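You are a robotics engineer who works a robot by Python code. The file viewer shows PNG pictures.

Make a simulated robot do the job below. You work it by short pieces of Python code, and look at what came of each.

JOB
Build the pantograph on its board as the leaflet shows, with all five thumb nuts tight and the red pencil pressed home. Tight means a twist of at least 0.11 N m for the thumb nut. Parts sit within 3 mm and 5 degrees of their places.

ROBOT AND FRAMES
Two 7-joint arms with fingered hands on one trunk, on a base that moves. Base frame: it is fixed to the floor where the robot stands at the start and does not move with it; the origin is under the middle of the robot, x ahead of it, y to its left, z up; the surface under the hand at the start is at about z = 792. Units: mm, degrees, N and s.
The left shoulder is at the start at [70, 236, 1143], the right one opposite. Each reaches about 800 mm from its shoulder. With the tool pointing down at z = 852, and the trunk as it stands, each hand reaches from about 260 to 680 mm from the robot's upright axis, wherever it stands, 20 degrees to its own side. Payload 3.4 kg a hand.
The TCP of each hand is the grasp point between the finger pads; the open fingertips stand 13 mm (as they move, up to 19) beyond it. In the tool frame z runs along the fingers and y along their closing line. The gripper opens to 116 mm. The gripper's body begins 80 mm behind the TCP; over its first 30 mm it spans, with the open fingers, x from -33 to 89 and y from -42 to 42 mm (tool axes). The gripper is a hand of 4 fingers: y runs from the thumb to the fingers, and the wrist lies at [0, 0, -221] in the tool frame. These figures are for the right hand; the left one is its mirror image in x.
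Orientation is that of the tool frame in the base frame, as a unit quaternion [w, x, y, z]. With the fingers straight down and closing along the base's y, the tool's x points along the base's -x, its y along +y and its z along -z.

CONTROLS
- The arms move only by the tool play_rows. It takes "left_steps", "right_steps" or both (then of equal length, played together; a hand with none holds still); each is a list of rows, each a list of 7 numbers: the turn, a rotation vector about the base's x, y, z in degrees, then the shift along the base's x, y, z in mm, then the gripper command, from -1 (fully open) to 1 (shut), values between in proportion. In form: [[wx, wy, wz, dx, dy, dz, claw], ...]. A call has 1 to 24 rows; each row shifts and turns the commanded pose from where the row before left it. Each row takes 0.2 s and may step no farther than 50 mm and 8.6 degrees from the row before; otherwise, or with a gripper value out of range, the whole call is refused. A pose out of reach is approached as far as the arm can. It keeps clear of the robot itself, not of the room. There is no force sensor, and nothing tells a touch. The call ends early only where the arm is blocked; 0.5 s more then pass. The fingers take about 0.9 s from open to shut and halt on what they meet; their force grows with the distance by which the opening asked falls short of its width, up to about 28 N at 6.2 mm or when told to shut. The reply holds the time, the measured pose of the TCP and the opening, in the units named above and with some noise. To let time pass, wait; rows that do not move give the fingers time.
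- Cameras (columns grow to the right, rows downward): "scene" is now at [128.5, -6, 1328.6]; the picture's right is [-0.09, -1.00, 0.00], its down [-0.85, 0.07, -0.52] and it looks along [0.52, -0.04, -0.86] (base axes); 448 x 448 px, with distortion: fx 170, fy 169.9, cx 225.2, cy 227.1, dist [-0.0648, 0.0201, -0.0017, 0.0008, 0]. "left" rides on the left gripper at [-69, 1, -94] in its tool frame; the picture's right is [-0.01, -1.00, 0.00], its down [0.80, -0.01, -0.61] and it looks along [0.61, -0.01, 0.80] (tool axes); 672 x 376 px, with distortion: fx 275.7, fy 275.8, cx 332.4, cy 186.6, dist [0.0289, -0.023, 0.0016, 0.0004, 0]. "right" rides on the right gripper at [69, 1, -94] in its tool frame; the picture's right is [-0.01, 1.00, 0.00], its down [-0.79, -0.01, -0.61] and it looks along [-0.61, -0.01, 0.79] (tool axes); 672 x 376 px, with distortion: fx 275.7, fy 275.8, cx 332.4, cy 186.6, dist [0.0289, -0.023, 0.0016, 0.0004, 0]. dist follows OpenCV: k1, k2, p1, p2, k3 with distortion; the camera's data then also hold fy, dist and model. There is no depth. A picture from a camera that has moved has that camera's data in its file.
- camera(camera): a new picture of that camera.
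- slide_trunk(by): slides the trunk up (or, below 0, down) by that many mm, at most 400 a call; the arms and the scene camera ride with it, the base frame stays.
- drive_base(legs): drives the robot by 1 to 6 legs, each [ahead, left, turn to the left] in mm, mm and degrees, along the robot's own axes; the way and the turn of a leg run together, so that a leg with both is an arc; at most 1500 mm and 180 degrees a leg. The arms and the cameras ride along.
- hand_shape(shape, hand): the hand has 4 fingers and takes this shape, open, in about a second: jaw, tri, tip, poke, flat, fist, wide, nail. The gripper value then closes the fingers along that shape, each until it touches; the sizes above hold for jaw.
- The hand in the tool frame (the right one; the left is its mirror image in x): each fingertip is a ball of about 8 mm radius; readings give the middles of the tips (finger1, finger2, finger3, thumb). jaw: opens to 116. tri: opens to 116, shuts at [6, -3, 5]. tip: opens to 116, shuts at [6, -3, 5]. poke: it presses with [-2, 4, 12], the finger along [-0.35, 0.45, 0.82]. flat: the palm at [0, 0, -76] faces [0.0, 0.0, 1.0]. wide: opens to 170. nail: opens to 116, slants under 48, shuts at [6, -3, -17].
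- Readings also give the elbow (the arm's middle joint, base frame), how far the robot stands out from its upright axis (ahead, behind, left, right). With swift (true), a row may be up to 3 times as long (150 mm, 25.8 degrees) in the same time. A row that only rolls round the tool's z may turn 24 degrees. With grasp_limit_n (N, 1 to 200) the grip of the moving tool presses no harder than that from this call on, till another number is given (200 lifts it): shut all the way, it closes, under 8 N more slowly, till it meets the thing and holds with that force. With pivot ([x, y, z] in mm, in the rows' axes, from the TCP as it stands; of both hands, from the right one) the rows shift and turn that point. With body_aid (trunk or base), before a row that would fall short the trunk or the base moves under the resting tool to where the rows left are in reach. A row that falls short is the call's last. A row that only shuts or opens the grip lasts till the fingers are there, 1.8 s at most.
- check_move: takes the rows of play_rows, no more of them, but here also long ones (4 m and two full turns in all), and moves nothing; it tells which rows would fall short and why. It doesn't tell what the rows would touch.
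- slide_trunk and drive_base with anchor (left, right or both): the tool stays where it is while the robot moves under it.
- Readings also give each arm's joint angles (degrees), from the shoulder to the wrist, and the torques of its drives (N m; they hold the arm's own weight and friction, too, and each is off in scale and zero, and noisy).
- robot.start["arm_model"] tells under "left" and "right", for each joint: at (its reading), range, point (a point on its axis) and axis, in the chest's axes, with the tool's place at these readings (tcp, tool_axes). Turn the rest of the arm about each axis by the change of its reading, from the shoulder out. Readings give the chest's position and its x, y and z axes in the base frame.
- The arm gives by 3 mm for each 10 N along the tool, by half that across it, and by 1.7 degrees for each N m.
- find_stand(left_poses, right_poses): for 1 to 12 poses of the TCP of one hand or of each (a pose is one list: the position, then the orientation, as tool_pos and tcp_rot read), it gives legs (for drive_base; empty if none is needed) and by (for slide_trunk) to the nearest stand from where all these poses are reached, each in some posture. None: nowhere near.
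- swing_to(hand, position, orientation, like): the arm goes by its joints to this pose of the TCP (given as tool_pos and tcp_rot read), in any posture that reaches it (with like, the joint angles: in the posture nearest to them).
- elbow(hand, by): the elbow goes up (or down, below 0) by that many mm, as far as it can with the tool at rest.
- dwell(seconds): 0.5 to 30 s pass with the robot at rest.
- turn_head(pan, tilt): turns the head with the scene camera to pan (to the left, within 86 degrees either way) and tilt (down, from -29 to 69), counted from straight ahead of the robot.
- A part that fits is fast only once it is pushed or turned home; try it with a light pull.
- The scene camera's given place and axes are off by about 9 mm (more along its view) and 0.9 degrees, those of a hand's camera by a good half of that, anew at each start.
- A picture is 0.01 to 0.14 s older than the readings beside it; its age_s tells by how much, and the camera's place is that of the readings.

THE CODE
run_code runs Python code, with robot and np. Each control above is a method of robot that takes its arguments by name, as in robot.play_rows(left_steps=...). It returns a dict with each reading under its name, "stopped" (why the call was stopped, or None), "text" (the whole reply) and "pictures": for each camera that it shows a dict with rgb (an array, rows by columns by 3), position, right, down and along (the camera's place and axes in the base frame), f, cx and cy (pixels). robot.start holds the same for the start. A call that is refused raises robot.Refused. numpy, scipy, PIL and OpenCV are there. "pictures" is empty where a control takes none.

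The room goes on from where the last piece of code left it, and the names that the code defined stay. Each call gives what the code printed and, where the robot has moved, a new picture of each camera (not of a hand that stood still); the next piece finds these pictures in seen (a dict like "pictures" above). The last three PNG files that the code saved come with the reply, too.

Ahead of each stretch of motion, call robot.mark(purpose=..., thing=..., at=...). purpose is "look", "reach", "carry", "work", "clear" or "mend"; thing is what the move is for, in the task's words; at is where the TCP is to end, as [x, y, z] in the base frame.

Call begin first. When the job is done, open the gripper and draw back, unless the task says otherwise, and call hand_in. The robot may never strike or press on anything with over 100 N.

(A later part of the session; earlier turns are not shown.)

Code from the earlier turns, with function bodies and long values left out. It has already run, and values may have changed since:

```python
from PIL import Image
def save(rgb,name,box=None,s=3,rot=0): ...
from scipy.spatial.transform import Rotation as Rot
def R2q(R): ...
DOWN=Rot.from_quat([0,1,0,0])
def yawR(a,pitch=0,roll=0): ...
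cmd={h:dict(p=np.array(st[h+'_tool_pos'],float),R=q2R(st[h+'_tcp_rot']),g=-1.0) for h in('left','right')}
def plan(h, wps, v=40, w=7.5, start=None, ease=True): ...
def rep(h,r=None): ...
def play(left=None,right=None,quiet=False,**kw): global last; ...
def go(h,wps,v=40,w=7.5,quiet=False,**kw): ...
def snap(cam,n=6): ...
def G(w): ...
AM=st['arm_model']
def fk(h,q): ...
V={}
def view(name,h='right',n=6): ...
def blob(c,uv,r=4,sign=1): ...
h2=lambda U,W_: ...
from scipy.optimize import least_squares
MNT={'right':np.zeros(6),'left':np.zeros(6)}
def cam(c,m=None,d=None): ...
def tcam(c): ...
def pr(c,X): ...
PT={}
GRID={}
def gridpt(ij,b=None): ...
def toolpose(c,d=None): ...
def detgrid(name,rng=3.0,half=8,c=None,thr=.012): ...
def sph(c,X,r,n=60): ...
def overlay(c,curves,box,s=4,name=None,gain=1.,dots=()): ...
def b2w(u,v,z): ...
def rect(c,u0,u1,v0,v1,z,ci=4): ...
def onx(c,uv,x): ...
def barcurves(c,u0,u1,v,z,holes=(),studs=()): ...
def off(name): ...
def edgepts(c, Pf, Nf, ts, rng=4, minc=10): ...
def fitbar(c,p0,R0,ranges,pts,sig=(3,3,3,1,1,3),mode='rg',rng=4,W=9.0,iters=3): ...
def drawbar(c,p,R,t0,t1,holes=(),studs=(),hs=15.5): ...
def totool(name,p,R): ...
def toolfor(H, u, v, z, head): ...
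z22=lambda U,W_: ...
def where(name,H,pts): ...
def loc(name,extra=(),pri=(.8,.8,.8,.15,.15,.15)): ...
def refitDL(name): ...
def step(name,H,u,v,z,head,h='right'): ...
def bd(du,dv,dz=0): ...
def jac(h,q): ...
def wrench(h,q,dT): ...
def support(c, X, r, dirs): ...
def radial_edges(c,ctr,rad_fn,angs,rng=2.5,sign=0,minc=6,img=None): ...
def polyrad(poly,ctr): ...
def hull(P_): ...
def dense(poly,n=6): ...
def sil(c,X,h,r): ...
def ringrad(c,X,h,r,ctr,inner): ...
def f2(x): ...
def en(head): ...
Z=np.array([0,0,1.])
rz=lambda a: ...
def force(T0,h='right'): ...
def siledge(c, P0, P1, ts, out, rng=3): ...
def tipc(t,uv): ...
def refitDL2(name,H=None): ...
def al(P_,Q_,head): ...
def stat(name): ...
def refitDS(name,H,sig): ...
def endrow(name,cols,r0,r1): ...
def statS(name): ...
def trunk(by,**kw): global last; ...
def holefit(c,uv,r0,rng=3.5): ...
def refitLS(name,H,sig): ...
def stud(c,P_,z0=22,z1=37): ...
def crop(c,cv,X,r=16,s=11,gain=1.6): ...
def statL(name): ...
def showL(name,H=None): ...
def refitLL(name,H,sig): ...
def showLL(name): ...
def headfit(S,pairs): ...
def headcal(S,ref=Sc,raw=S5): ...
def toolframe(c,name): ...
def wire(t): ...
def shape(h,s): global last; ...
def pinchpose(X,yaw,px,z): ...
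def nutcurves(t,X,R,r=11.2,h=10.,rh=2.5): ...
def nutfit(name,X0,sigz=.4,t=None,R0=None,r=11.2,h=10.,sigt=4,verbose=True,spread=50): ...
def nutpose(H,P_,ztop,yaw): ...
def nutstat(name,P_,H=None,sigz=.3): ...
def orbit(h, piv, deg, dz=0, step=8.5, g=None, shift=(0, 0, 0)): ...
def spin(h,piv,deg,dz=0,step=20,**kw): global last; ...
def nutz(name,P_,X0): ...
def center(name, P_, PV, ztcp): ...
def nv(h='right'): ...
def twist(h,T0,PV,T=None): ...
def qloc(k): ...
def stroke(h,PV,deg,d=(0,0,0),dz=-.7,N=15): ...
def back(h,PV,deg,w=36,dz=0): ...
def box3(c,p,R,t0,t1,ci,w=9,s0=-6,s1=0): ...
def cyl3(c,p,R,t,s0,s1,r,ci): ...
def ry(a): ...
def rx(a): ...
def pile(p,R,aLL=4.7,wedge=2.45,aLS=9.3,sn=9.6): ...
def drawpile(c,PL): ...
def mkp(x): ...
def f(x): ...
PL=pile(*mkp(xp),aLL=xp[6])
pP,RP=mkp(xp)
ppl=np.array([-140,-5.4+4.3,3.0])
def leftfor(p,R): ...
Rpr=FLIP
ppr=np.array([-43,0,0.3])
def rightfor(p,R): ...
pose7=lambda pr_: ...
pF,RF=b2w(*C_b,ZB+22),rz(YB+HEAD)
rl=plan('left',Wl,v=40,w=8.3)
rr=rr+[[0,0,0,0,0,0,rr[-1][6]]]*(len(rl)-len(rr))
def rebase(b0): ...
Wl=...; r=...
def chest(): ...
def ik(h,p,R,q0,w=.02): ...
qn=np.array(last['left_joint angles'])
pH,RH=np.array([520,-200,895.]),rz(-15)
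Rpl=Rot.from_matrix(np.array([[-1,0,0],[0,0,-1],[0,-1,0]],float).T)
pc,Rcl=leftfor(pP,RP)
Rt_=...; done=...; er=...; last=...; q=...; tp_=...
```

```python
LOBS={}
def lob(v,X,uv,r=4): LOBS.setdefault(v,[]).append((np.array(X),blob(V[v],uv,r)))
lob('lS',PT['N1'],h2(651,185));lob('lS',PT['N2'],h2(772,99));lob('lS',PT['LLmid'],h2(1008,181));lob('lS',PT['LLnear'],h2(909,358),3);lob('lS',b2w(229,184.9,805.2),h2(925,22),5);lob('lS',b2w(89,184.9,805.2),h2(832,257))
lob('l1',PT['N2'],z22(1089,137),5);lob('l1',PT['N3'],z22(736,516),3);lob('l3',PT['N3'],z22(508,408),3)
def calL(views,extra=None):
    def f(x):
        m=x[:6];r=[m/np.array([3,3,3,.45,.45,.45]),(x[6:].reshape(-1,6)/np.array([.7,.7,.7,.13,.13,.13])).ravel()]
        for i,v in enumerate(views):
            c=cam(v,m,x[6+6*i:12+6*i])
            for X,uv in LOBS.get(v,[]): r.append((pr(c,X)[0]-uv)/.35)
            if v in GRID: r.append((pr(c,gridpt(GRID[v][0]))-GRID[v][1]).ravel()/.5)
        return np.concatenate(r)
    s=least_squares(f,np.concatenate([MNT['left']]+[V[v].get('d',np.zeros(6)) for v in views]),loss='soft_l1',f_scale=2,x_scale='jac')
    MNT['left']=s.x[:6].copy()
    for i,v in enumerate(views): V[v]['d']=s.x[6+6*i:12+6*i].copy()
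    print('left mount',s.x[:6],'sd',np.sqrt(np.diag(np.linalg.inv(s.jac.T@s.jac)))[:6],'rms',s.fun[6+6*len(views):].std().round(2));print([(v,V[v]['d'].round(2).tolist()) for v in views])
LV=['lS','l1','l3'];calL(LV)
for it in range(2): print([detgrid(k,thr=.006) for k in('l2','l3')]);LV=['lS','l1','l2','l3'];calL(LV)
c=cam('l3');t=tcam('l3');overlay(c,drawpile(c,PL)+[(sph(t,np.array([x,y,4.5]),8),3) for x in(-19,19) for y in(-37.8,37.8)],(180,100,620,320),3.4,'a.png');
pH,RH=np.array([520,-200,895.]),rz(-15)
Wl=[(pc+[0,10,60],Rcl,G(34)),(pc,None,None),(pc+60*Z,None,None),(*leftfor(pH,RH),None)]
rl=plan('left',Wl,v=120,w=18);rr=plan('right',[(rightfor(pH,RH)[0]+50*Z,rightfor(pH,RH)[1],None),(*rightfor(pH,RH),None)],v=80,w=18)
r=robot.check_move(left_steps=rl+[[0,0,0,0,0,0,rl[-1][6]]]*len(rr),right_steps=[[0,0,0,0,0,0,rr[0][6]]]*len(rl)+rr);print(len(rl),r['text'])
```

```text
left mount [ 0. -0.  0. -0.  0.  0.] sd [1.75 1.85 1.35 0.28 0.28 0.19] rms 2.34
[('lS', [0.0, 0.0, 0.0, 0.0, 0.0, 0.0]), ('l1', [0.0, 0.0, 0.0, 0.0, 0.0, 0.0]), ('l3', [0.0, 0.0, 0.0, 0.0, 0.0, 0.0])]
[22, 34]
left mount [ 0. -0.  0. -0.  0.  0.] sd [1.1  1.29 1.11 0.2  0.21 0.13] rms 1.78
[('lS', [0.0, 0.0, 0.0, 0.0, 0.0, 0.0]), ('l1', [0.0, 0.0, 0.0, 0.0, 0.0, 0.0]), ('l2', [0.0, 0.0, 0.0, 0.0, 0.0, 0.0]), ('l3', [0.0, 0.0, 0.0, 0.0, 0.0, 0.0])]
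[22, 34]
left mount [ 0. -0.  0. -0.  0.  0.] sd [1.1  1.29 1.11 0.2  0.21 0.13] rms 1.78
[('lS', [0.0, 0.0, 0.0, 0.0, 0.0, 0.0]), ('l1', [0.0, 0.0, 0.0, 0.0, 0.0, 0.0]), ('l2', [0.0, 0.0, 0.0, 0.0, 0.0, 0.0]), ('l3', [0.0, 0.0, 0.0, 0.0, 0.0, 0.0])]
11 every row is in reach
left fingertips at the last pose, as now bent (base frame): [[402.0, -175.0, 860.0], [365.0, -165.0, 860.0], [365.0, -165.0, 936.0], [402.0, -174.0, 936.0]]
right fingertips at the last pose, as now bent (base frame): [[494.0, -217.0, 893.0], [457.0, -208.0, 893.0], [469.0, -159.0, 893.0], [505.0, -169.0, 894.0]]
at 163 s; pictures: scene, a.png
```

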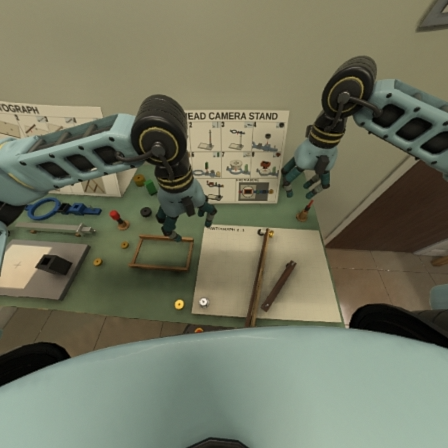

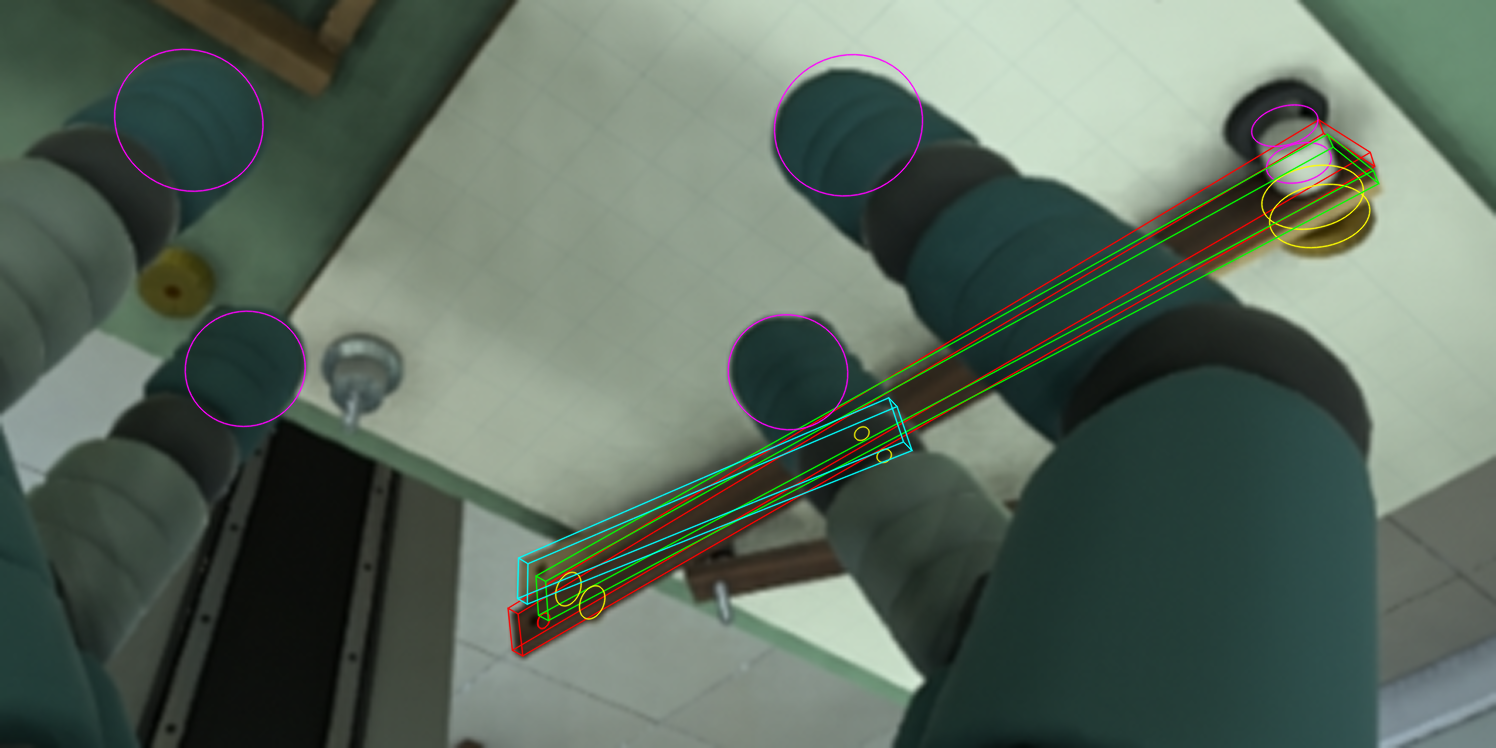

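```python
MNT['left']=np.zeros(6)
for v in LV: V[v]['d']=np.zeros(6);GRID.pop(v,None)
LV=['lS','l1','l3'];calL(LV)
for it in range(2): print([detgrid(k,thr=.006) for k in('l2','l3')]);LV=['lS','l1','l2','l3'];calL(LV)
c=cam('l3');t=tcam('l3');overlay(c,drawpile(c,PL)+[(sph(t,np.array([x,y,4.5]),8),3) for x in(-19,19) for y in(-37.8,37.8)],(180,100,620,320),3.4,'a.png');
c=cam('l2');overlay(c,drawpile(c,PL),(220,270,430,340),7,'b.png',gain=1.2);
```

```text
left mount [-1.25  0.47 -0.46 -0.36 -0.02 -0.36] sd [1.23 1.55 0.96 0.24 0.22 0.13] rms 0.32
[('lS', [0.01, -0.08, 0.05, 0.02, -0.0, 0.04]), ('l1', [0.02, -0.11, 0.02, -0.02, 0.0, 0.02]), ('l3', [0.07, 0.21, -0.04, 0.02, -0.01, -0.02])]
[18, 55]
left mount [-1.23  0.21 -0.53 -0.45 -0.04 -0.42] sd [0.72 0.72 0.65 0.11 0.13 0.09] rms 0.4
[('lS', [-0.07, -0.15, 0.14, -0.01, 0.02, -0.0]), ('l1', [0.02, -0.23, 0.09, -0.02, -0.01, -0.02]), ('l2', [0.08, 0.03, -0.07, -0.01, 0.01, 0.04]), ('l3', [0.15, 0.43, -0.13, 0.07, -0.02, 0.02])]
[21, 54]
left mount [-1.33  0.19 -0.51 -0.45 -0.03 -0.42] sd [0.72 0.74 0.65 0.12 0.13 0.09] rms 0.4
[('lS', [-0.08, -0.15, 0.14, -0.01, 0.02, -0.0]), ('l1', [0.01, -0.25, 0.07, -0.02, -0.01, -0.02]), ('l2', [0.12, 0.09, -0.04, -0.0, 0.02, 0.04]), ('l3', [0.11, 0.44, -0.15, 0.06, -0.02, 0.02])]
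at 163 s; pictures: a.png, b.png
```

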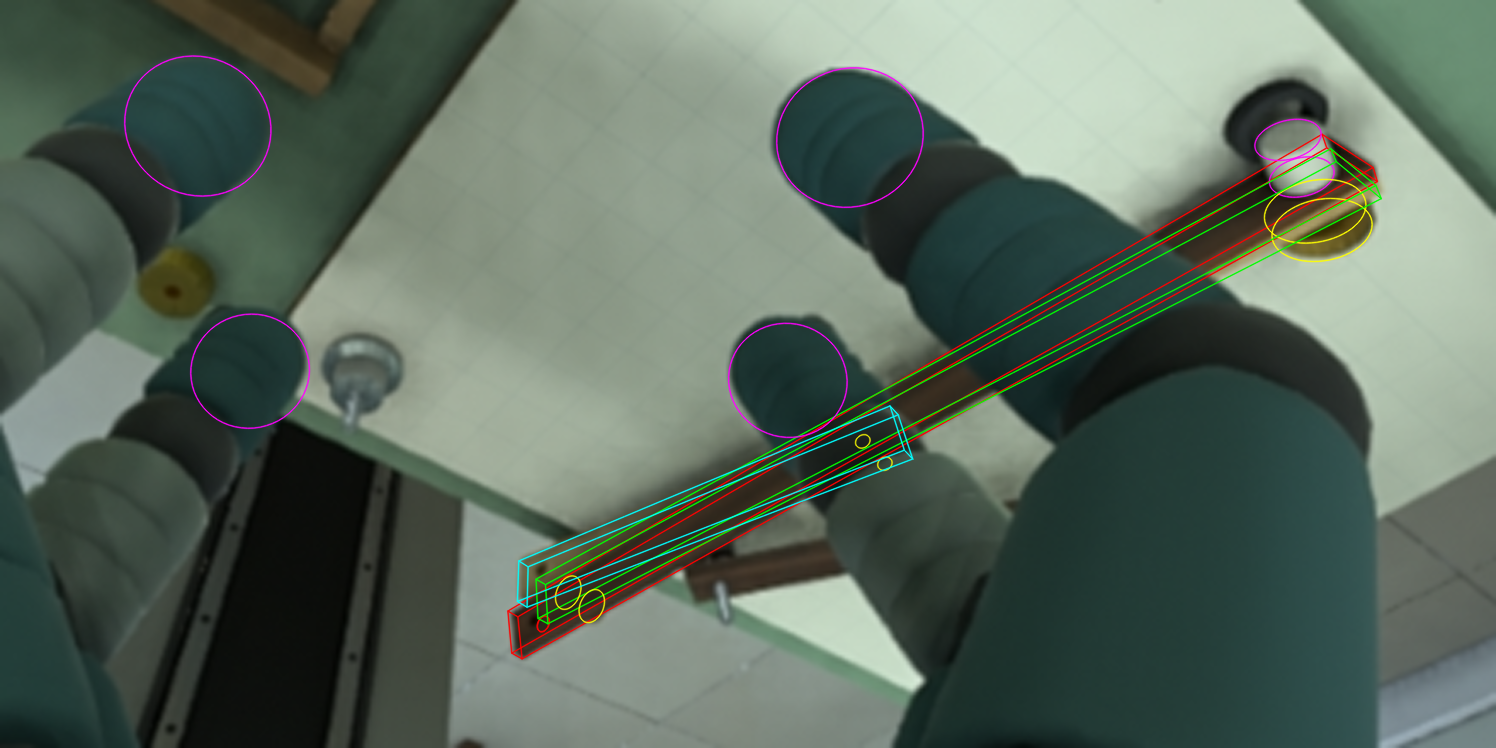

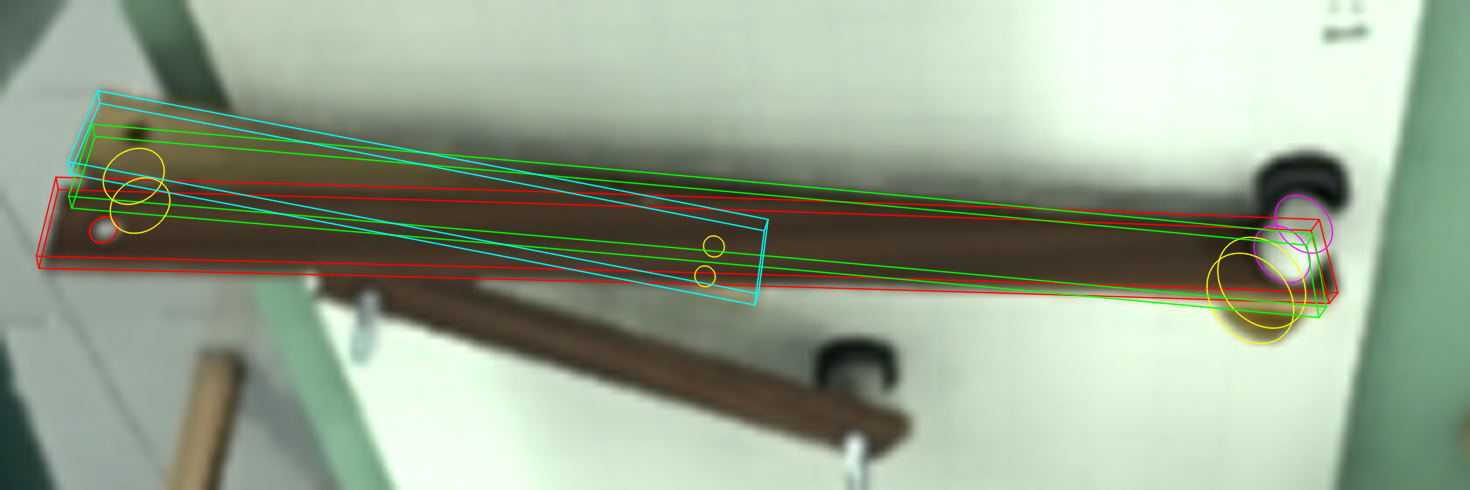

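```python
o,oR=off('l3');print(o,oR.as_rotvec(degrees=True))
up=-Rcl.apply([0,0,1])
robot.mark(purpose='mend',thing='dark long bar',at=pc.tolist())
go('left',[(pc+o+up*70+[8,20,0],oR*rz(6)*Rcl,G(34)),(pc+o+up*28,oR*Rcl,G(30),22)],w=8.3);view('l4','left')
print(detgrid('l4',thr=.006));LV+=['l4'];calL(LV)
c=cam('l4');overlay(c,drawpile(c,PL),(220,0,450,376),3.4,'a.png',gain=1.3);save(V['l4']['rgb'],'b.png',None,2)
tp,tR=toolpose(V['l4']);print(RP.inv().apply(tp-pP),ppl,(Rcl.inv()*tR).as_rotvec(degrees=True))
```

```text
[-0.2  0.7 -0.1] [-0.11 -0.05  0.2 ]
left t 165.2 pos [ 376.2 -215.   838.7] err [ 0.17  0.48 -0.7 ] rerr [0.01 0.46 0.01] w 30.4 J [ 83.9 -12.  -93.1  95.3 -92.8  93.5  -5.6] T [7.98, -0.22, 6.83, 0.92, 0.01, -0.1, -0.02] stop None
34
left mount [-1.28 -0.01 -0.29 -0.48 -0.03 -0.39] sd [0.54 0.53 0.5  0.09 0.1  0.07] rms 0.47
[('lS', [-0.03, -0.18, 0.27, -0.03, 0.02, 0.01]), ('l1', [0.08, -0.22, 0.18, -0.03, -0.02, -0.01]), ('l2', [0.17, 0.06, 0.04, -0.02, 0.01, 0.05]), ('l3', [0.13, 0.52, 0.05, 0.04, -0.03, 0.04]), ('l4', [-0.12, 0.17, -0.53, 0.04, -0.04, -0.06])]
[-140.52   25.81    2.18] [-140.    -1.1    3. ] [ 0.16  0.27 -0.15]
at 165 s; pictures: scene, left, a.png, b.png
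```

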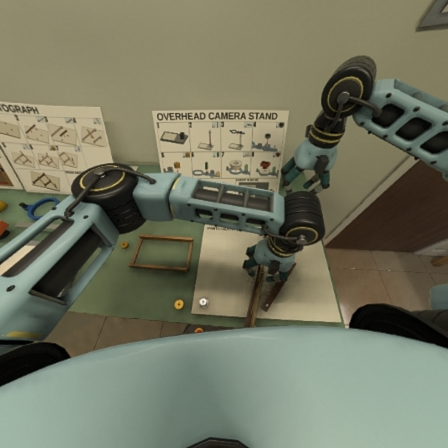

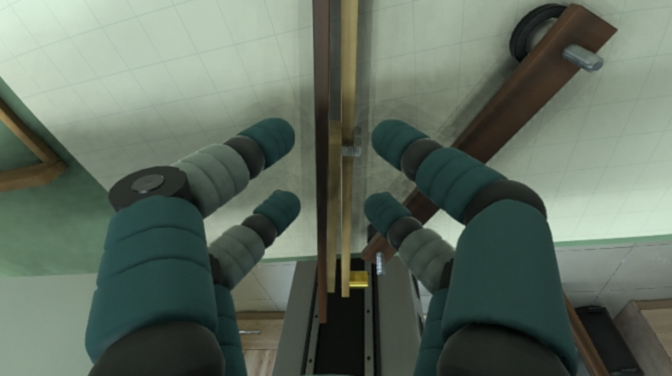

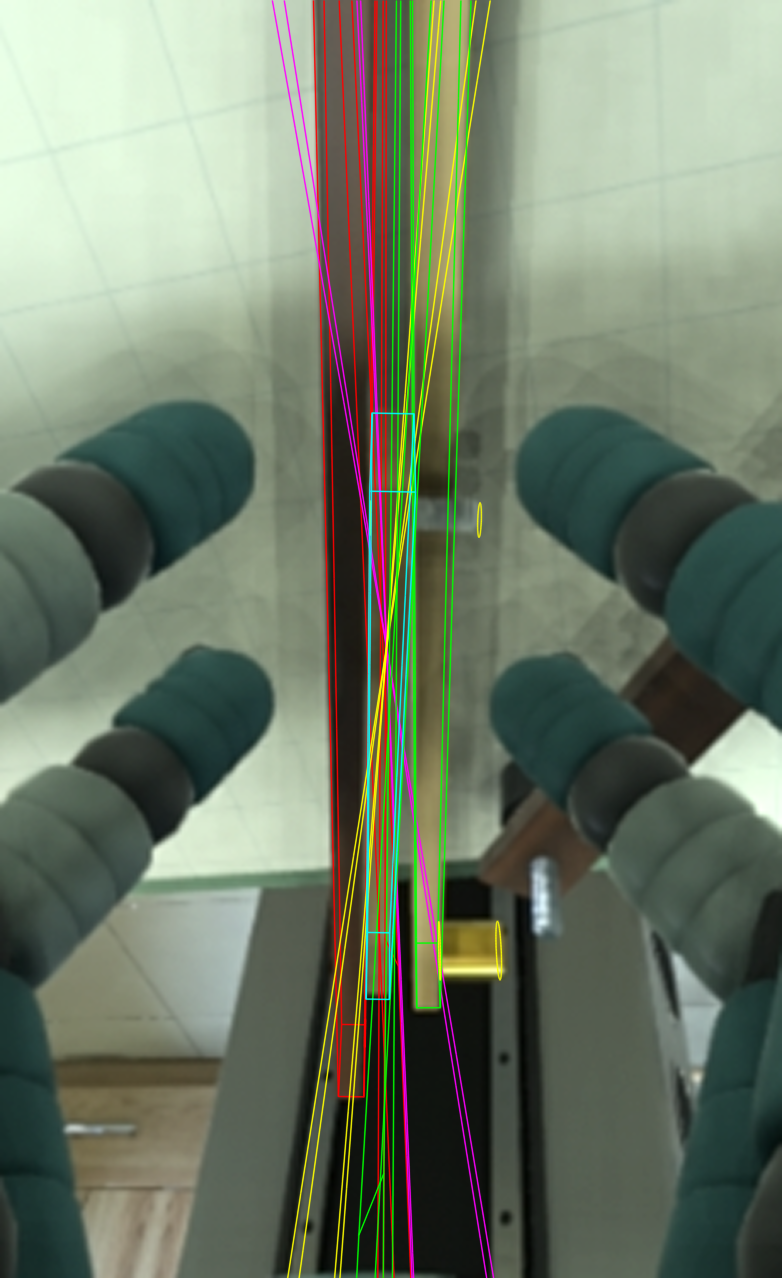

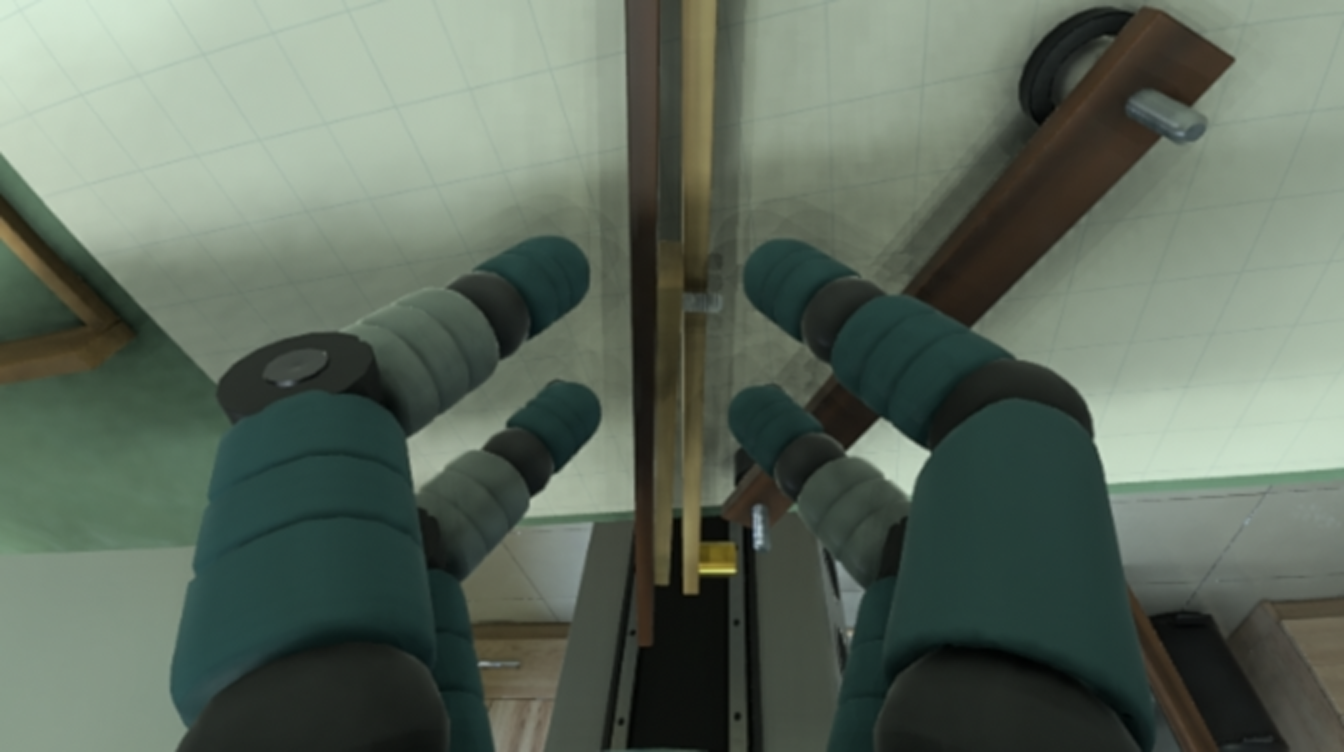

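```python
p=cmd['left']['p'].copy();d=RP.apply(ppl-RP.inv().apply(tp-pP))
TL0=np.array(last['left_joint torques'])
go('left',[(p+d*.7,None,None,10),(p+d,None,None,4)]);view('l5','left');loc('l5');tp,tR=toolpose(V['l5']);print(RP.inv().apply(tp-pP),ppl)
if np.abs(RP.inv().apply(tp-pP)-ppl).max()<1.6:
    go('left',[(None,None,1.0)],grasp_limit_n=24);view('l6','left');loc('l6');print(last['left_fingertips'])
    go('left',[(cmd['left']['p']+18*Z,None,None)],v=6);view('l7','left');loc('l7');print(last['left_fingertips'])
    Image.fromarray(np.hstack([overlay(V[k],[],(270,0,400,376),3.6,gain=1.4) for k in('l5','l6','l7')])).save('a.png')
```

```text
left t 166.8 pos [ 374.5 -214.2  812.3] err [-0.99 -0.46 -0.23] rerr [-0.01  0.34  0.12] w 30.8 J [ 81.9 -11.9 -96.4  94.7 -95.1  90.9  -5.7] T [7.53, -0.39, 6.46, 1.03, 0.03, -0.12, -0.06] stop None
l5 grid 23 d [ 0.18  0.52  0.46  0.05 -0.12 -0.08] rms 0.34 sd [0.06 0.08 0.06 0.06 0.09 0.02]
[-140.13    0.03    3.91] [-140.    -1.1    3. ]
left t 168.7 pos [ 374.5 -214.2  812.1] err [-0.99 -0.46 -0.43] rerr [0.01 0.46 0.01] w 13.4 J [ 81.9 -11.9 -96.4  94.7 -95.1  90.9  -5.8] T [8.31, -0.45, 6.98, 1.04, 0.12, 0.02, -0.02] stop None
l6 grid 26 d [ 0.17  0.6   0.36  0.04 -0.12 -0.03] rms 0.33 sd [0.06 0.07 0.05 0.05 0.08 0.02]
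[[-19.4, 14.3, 4.3], [19.1, 15.0, 3.6], [19.5, -12.7, 3.9], [-18.9, -12.1, 3.7]]
left t 169.7 pos [ 376.5 -213.9  828.6] err [ 1.01 -0.16 -1.93] rerr [ 0.14 -0.04 -0.01] w 13.4 J [ 83.5 -11.8 -94.4  95.6 -93.7  92.5  -5.3] T [8.42, -0.63, 7.26, 0.64, 0.11, 0.03, -0.09] stop None
l7 grid 36 d [-0.99  0.44  0.52 -0.05 -0.01 -0.07] rms 0.31 sd [0.07 0.08 0.05 0.05 0.08 0.02]
[[-19.4, 14.3, 4.3], [19.1, 15.0, 3.6], [19.5, -12.7, 3.9], [-18.9, -12.1, 3.7]]
at 170 s; pictures: scene, left, a.png
```

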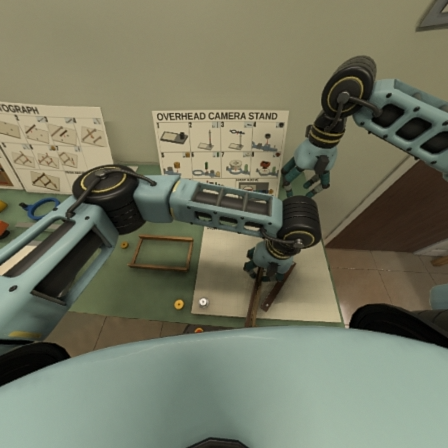

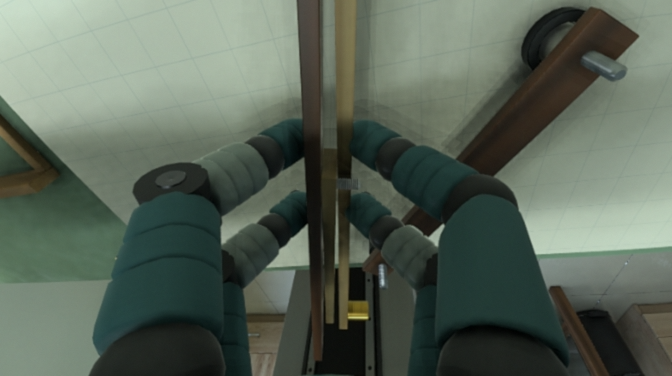

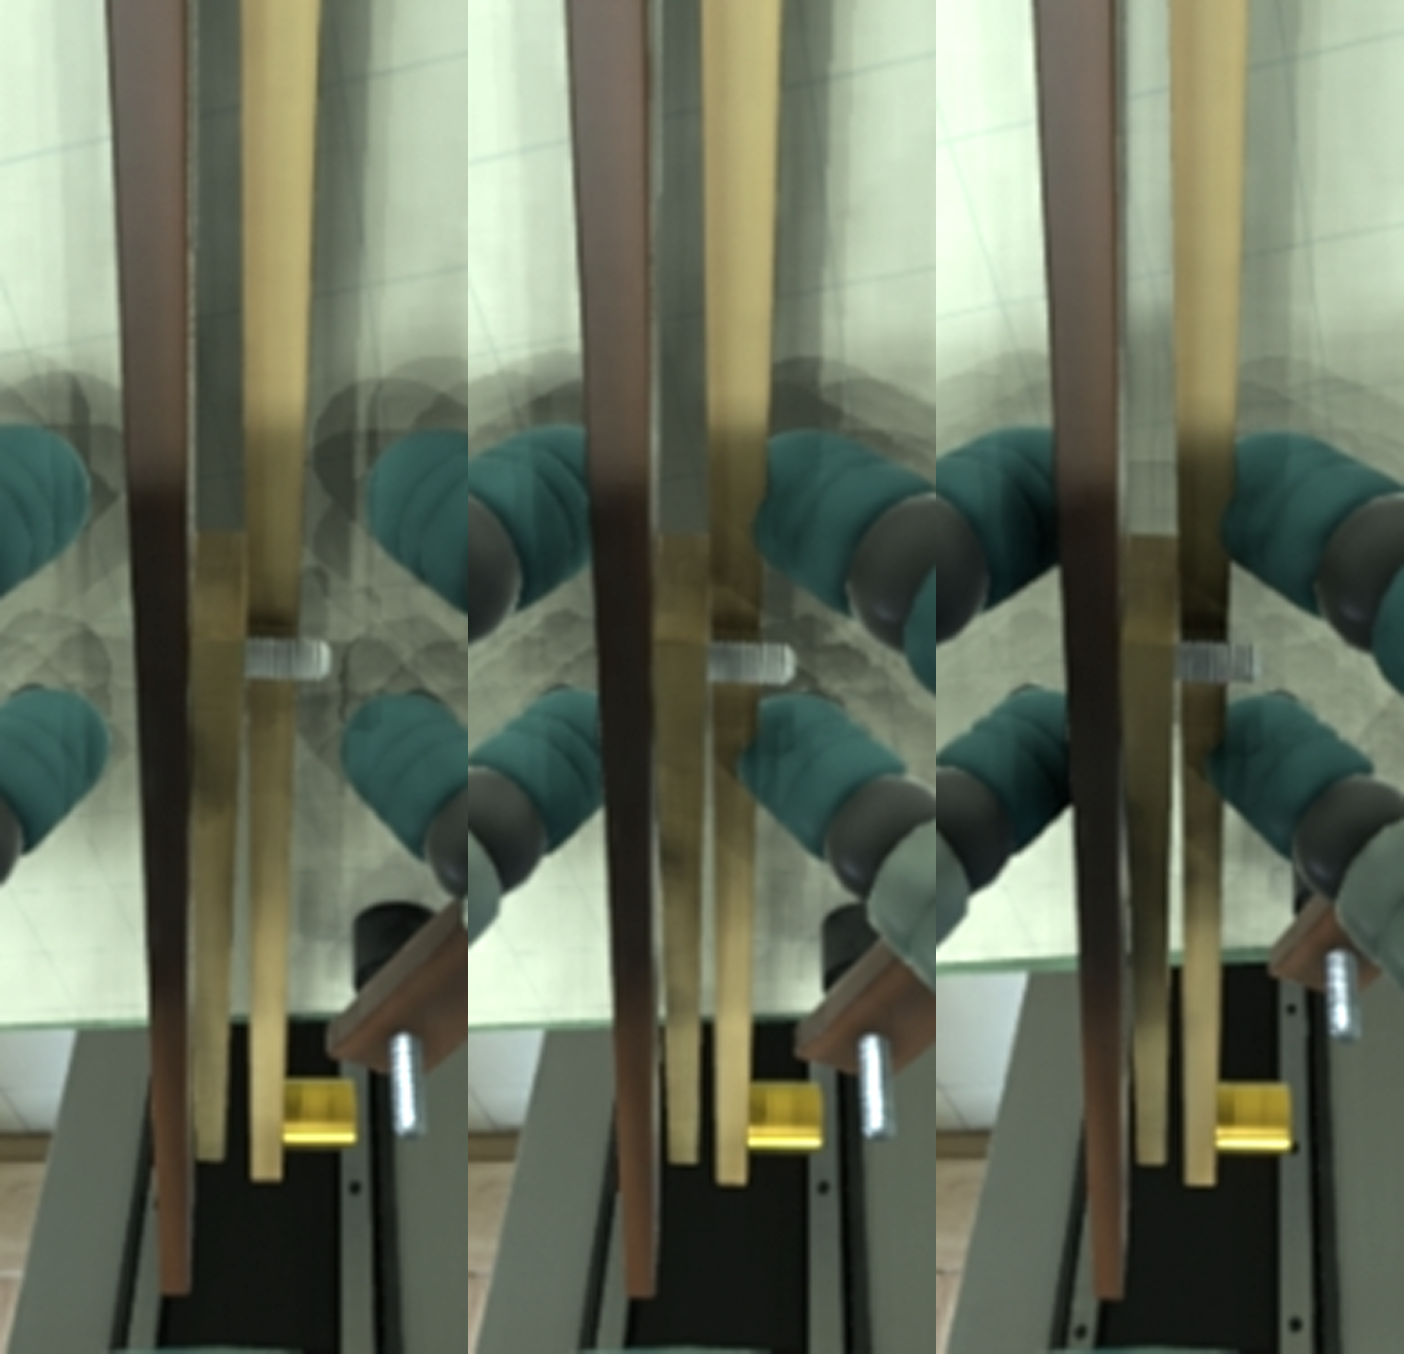

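```python
import inspect
s=snap('scene',4); save(s['rgb'],'s.png',s=2)
k=nv('left'); save(V[k]['rgb'],'l.png',s=2)
k2=nv('right'); save(V[k2]['rgb'],'r.png',s=2)
print(k,k2)
print(pP,RP.as_matrix(),pH,RH.as_matrix(),pF,RF.as_euler('zyx',degrees=True),ppl,Rpl.as_matrix(),ppr,Rpr.as_matrix())
```

```text
l67 r68
[ 505.32 -265.38  804.17] [[ 0.92  0.03 -0.39]
 [-0.39 -0.1  -0.92]
 [-0.06  0.99 -0.08]] [ 520. -200.  895.] [[ 0.97  0.26  0.  ]
 [-0.26  0.97 -0.  ]
 [-0.    0.    1.  ]] [ 515.46 -249.87  813.07] [-44.54   0.    -0.  ] [-140.    -1.1    3. ] [[-1.  0.  0.]
 [ 0.  0. -1.]
 [-0. -1.  0.]] [-43.    0.    0.3] [[ 1.  0.  0.]
 [ 0. -1. -0.]
 [ 0.  0. -1.]]
at 170 s; pictures: s.png, l.png, r.png
```

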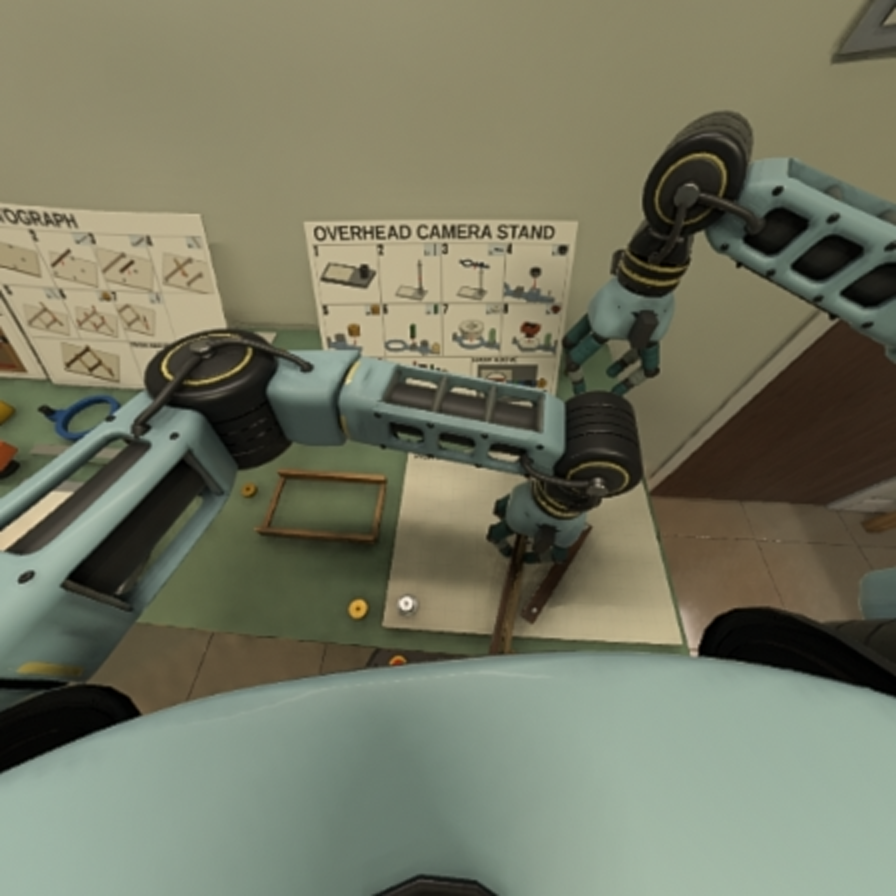

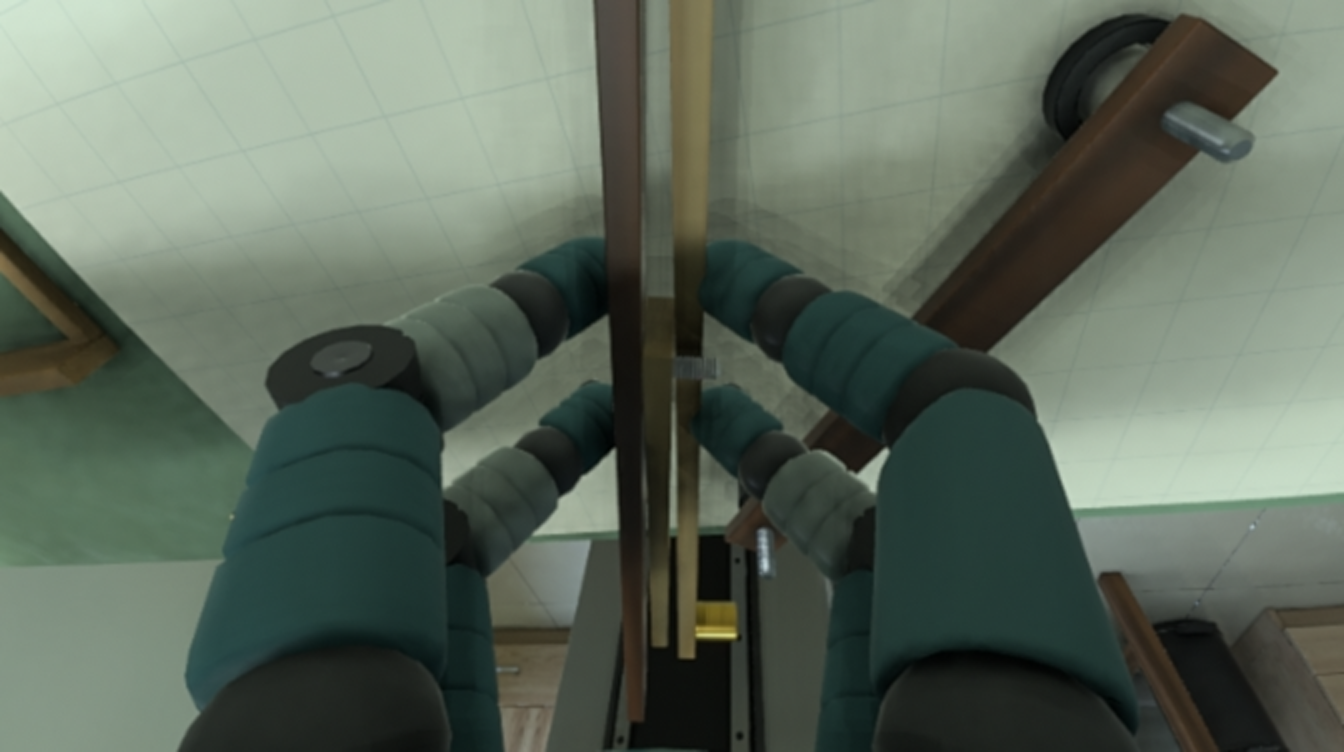

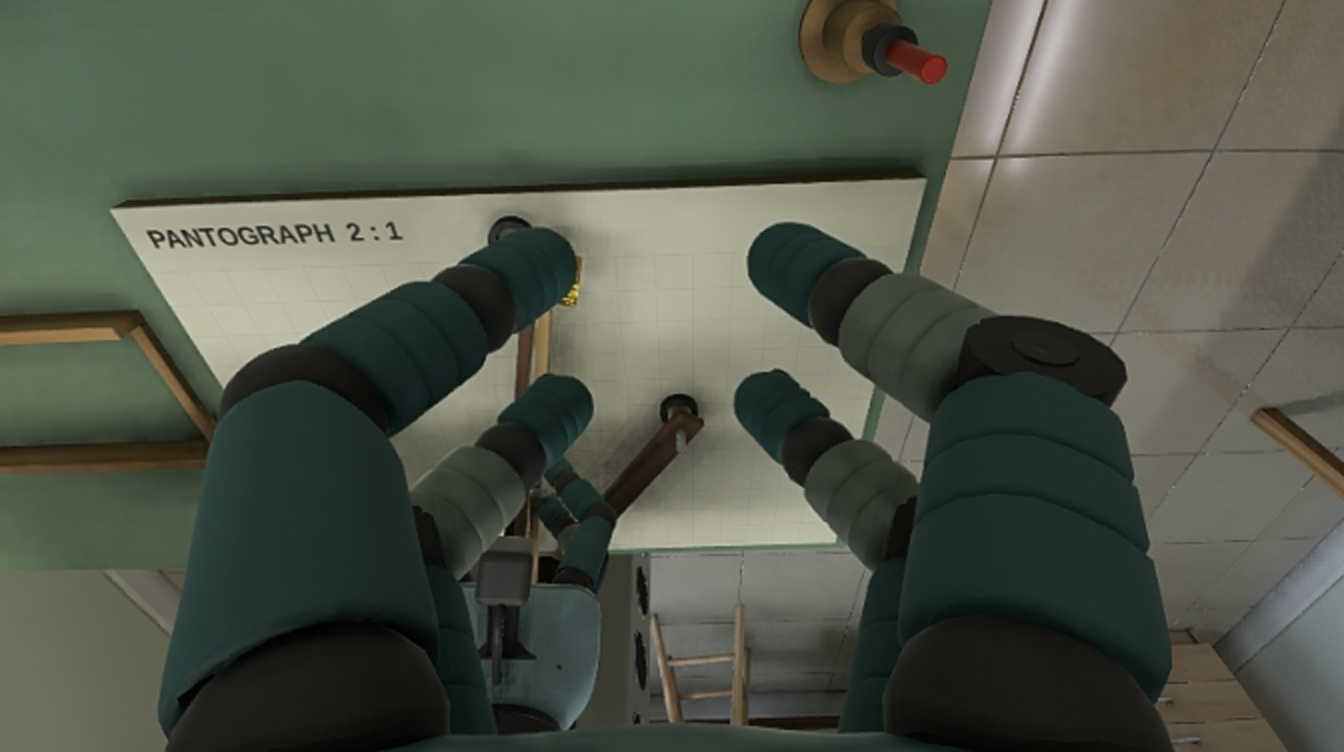

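```python
pH=np.array([530.,-200,895]);RH=rz(-15)
pL,RL_=leftfor(pH,RH)
p0=cmd['left']['p'].copy();R0=cmd['left']['R']
from scipy.spatial.transform import Slerp
sl=Slerp([0,1],Rot.concatenate([R0,RL_]))
wps=[(p0+[2,6,30],sl(0.04),None,15),(p0+[8,22,58],sl(0.3),None,20),(pL,RL_,None,20)]
rows=plan('left',wps,20,6.5)
print(len(rows),pL)
print(robot.check_move(left_steps=rows)['text'])
# lowest points of the stack along the way
p=p0.copy();R=R0
for r in rows:
    R=Rot.from_rotvec(r[:3],degrees=True)*R;p=p+r[3:6]
    Rp=R*Rpl.inv();pp=p-Rp.apply(ppl)
    pts=pp+Rp.apply(np.array([[0,0,-22],[0,-11,18],[-292,0,-6],[-291,-33,22],[-279,-23,38],[-290,-34,6]]))
    print(p.round(0),pts[:,2].round(0),pts[2,:2].round(0),(p+R.apply([0,0,-221])).round(0))
```

```text
18 [ 394.49 -164.83  898.  ]
every row is in reach
left fingertips at the last pose, as now bent (base frame): [[412.0, -174.0, 884.0], [375.0, -164.0, 883.0], [375.0, -164.0, 911.0], [412.0, -174.0, 911.0]]
[ 376. -212.  841.] [835. 821. 851. 817. 825. 816.] [ 240. -145.] [ 383. -229. 1061.]
[ 377. -210.  851.] [845. 832. 861. 827. 835. 826.] [ 240. -143.] [ 385. -222. 1071.]
[ 377. -208.  861.] [854. 843. 870. 837. 846. 836.] [ 241. -141.] [ 387. -215. 1081.]
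[ 379. -204.  868.] [860. 853. 875. 844. 855. 842.] [ 242. -137.] [ 396. -189. 1087.]
[ 380. -200.  875.] [866. 863. 879. 852. 865. 848.] [ 243. -134.] [ 404. -162. 1091.]
[ 382. -196.  882.] [871. 873. 884. 861. 875. 855.] [ 244. -131.] [ 412. -136. 1092.]
[ 383. -192.  889.] [877. 883. 889. 870. 885. 863.] [ 245. -128.] [ 419. -110. 1091.]
[ 384. -189.  889.] [876. 886. 888. 873. 889. 864.] [ 245. -127.] [ 426.  -88. 1081.]
[ 385. -187.  890.] [876. 890. 887. 876. 894. 866.] [ 246. -127.] [ 431.  -66. 1070.]
[ 386. -184.  891.] [875. 894. 886. 880. 898. 869.] [ 246. -126.] [ 436.  -46. 1056.]
[ 387. -182.  892.] [875. 897. 886. 884. 903. 872.] [ 246. -126.] [ 441.  -27. 1040.]
[ 388. -180.  893.] [874. 900. 885. 889. 907. 875.] [ 246. -125.] [ 445.  -10. 1023.]
[ 389. -177.  894.] [874. 903. 885. 893. 912. 879.] [ 247. -125.] [ 448.    5. 1005.]
[ 390. -175.  895.] [873. 905. 886. 898. 916. 883.] [ 247. -125.] [450.  18. 985.]
[ 391. -172.  895.] [873. 908. 886. 902. 921. 887.] [ 247. -125.] [452.  29. 964.]
[ 392. -170.  896.] [873. 910. 887. 907. 925. 891.] [ 247. -125.] [452.  38. 942.]
[ 393. -167.  897.] [873. 912. 888. 912. 929. 896.] [ 248. -125.] [452.  44. 920.]
[ 394. -165.  898.] [873. 913. 889. 917. 933. 901.] [ 248. -124.] [452.  49. 898.]
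at 170 s; pictures: scene
```

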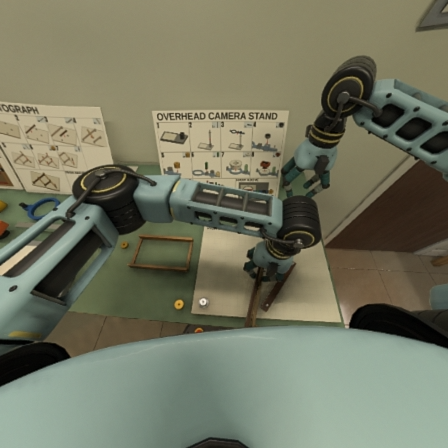

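```python
robot.mark(purpose="mend",thing="tipped bars",at=[float(x) for x in pL])
play(left=rows[:12])
print(last['left_joint angles'],last['left_elbow'],last['left_fingertips'])
k=nv('left'); save(V[k]['rgb'],'l.png',s=2);print(k)
```

```text
left t 173.4 pos [ 388.1 -180.6  894.1] err [-0.39 -1.09  1.27] rerr [ 0.01 -0.06  0.08] w 13.6 J [ 57.3  36.3 -74.4 126.8 -89.6  52.6 -30.6] T [8.17, -0.4, 5.88, 2.34, 0.3, -0.9, -0.07] stop None
[57.3, 36.3, -74.4, 126.8, -89.6, 52.6, -30.6] [386.7, 288.6, 980.9] [[-19.4, 14.3, 4.3], [19.1, 15.0, 3.6], [19.5, -12.7, 3.9], [-18.9, -12.1, 3.7]]
l69
at 173 s; pictures: scene, left, l.png
```

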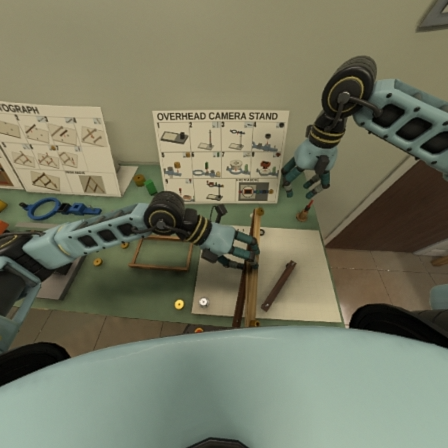

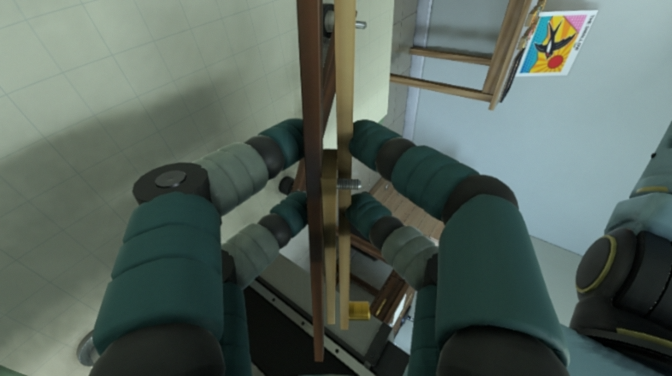

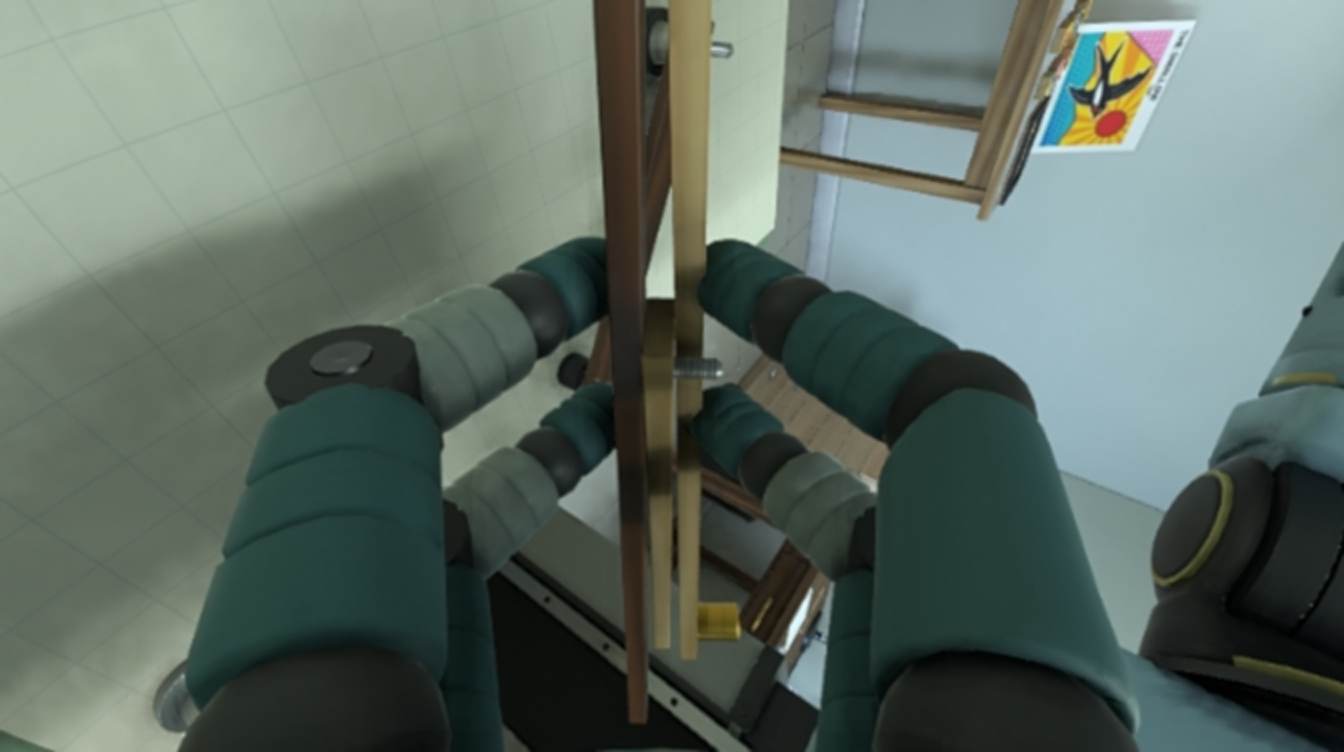

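```python
s=snap('scene',4); save(s['rgb'],'s.png',box=(0,150,240,350),s=5)
print([k for k in V.keys()][:200])
s0=robot.start['pictures']['scene']; save(s0['rgb'],'s0.png',box=(0,120,240,330),s=5)
```

```text
['r0', 'r1', 'r2', 'r3', 'r4', 'r5', 'r6', 'r7', 'r8', 'r9', 'r10', 'r11', 'r12', 'r13', 'r14', 'r15', 'r16', 'r17', 'r18', 'r19', 'r20', 'r21', 'r22', 'r23', 'r24', 'r25', 'r26', 'r27', 'r28', 'r29', 'r30', 'r31', 'r32', 'r33', 'r34', 'r35', 'r36', 'r37', 'r38', 'r39', 'r40', 'r41', 'r42', 'r43', 'r44', 'r45', 'r46', 'r47', 'r48', 'r49', 'r50', 'r51', 'r52', 'r53', 'r54', 'r55', 'r56', 'r57', 'r58', 'r59', 'r60', 'r61', 'r62', 'r63', 'r64', 'r65', 'r66', 'l0', 'l1', 'r67', 'r68', 'l2', 'lS', 'l3', 'l4', 'l5', 'l6', 'l7', 'l67', 'l69']
at 173 s; pictures: s.png, s0.png
```

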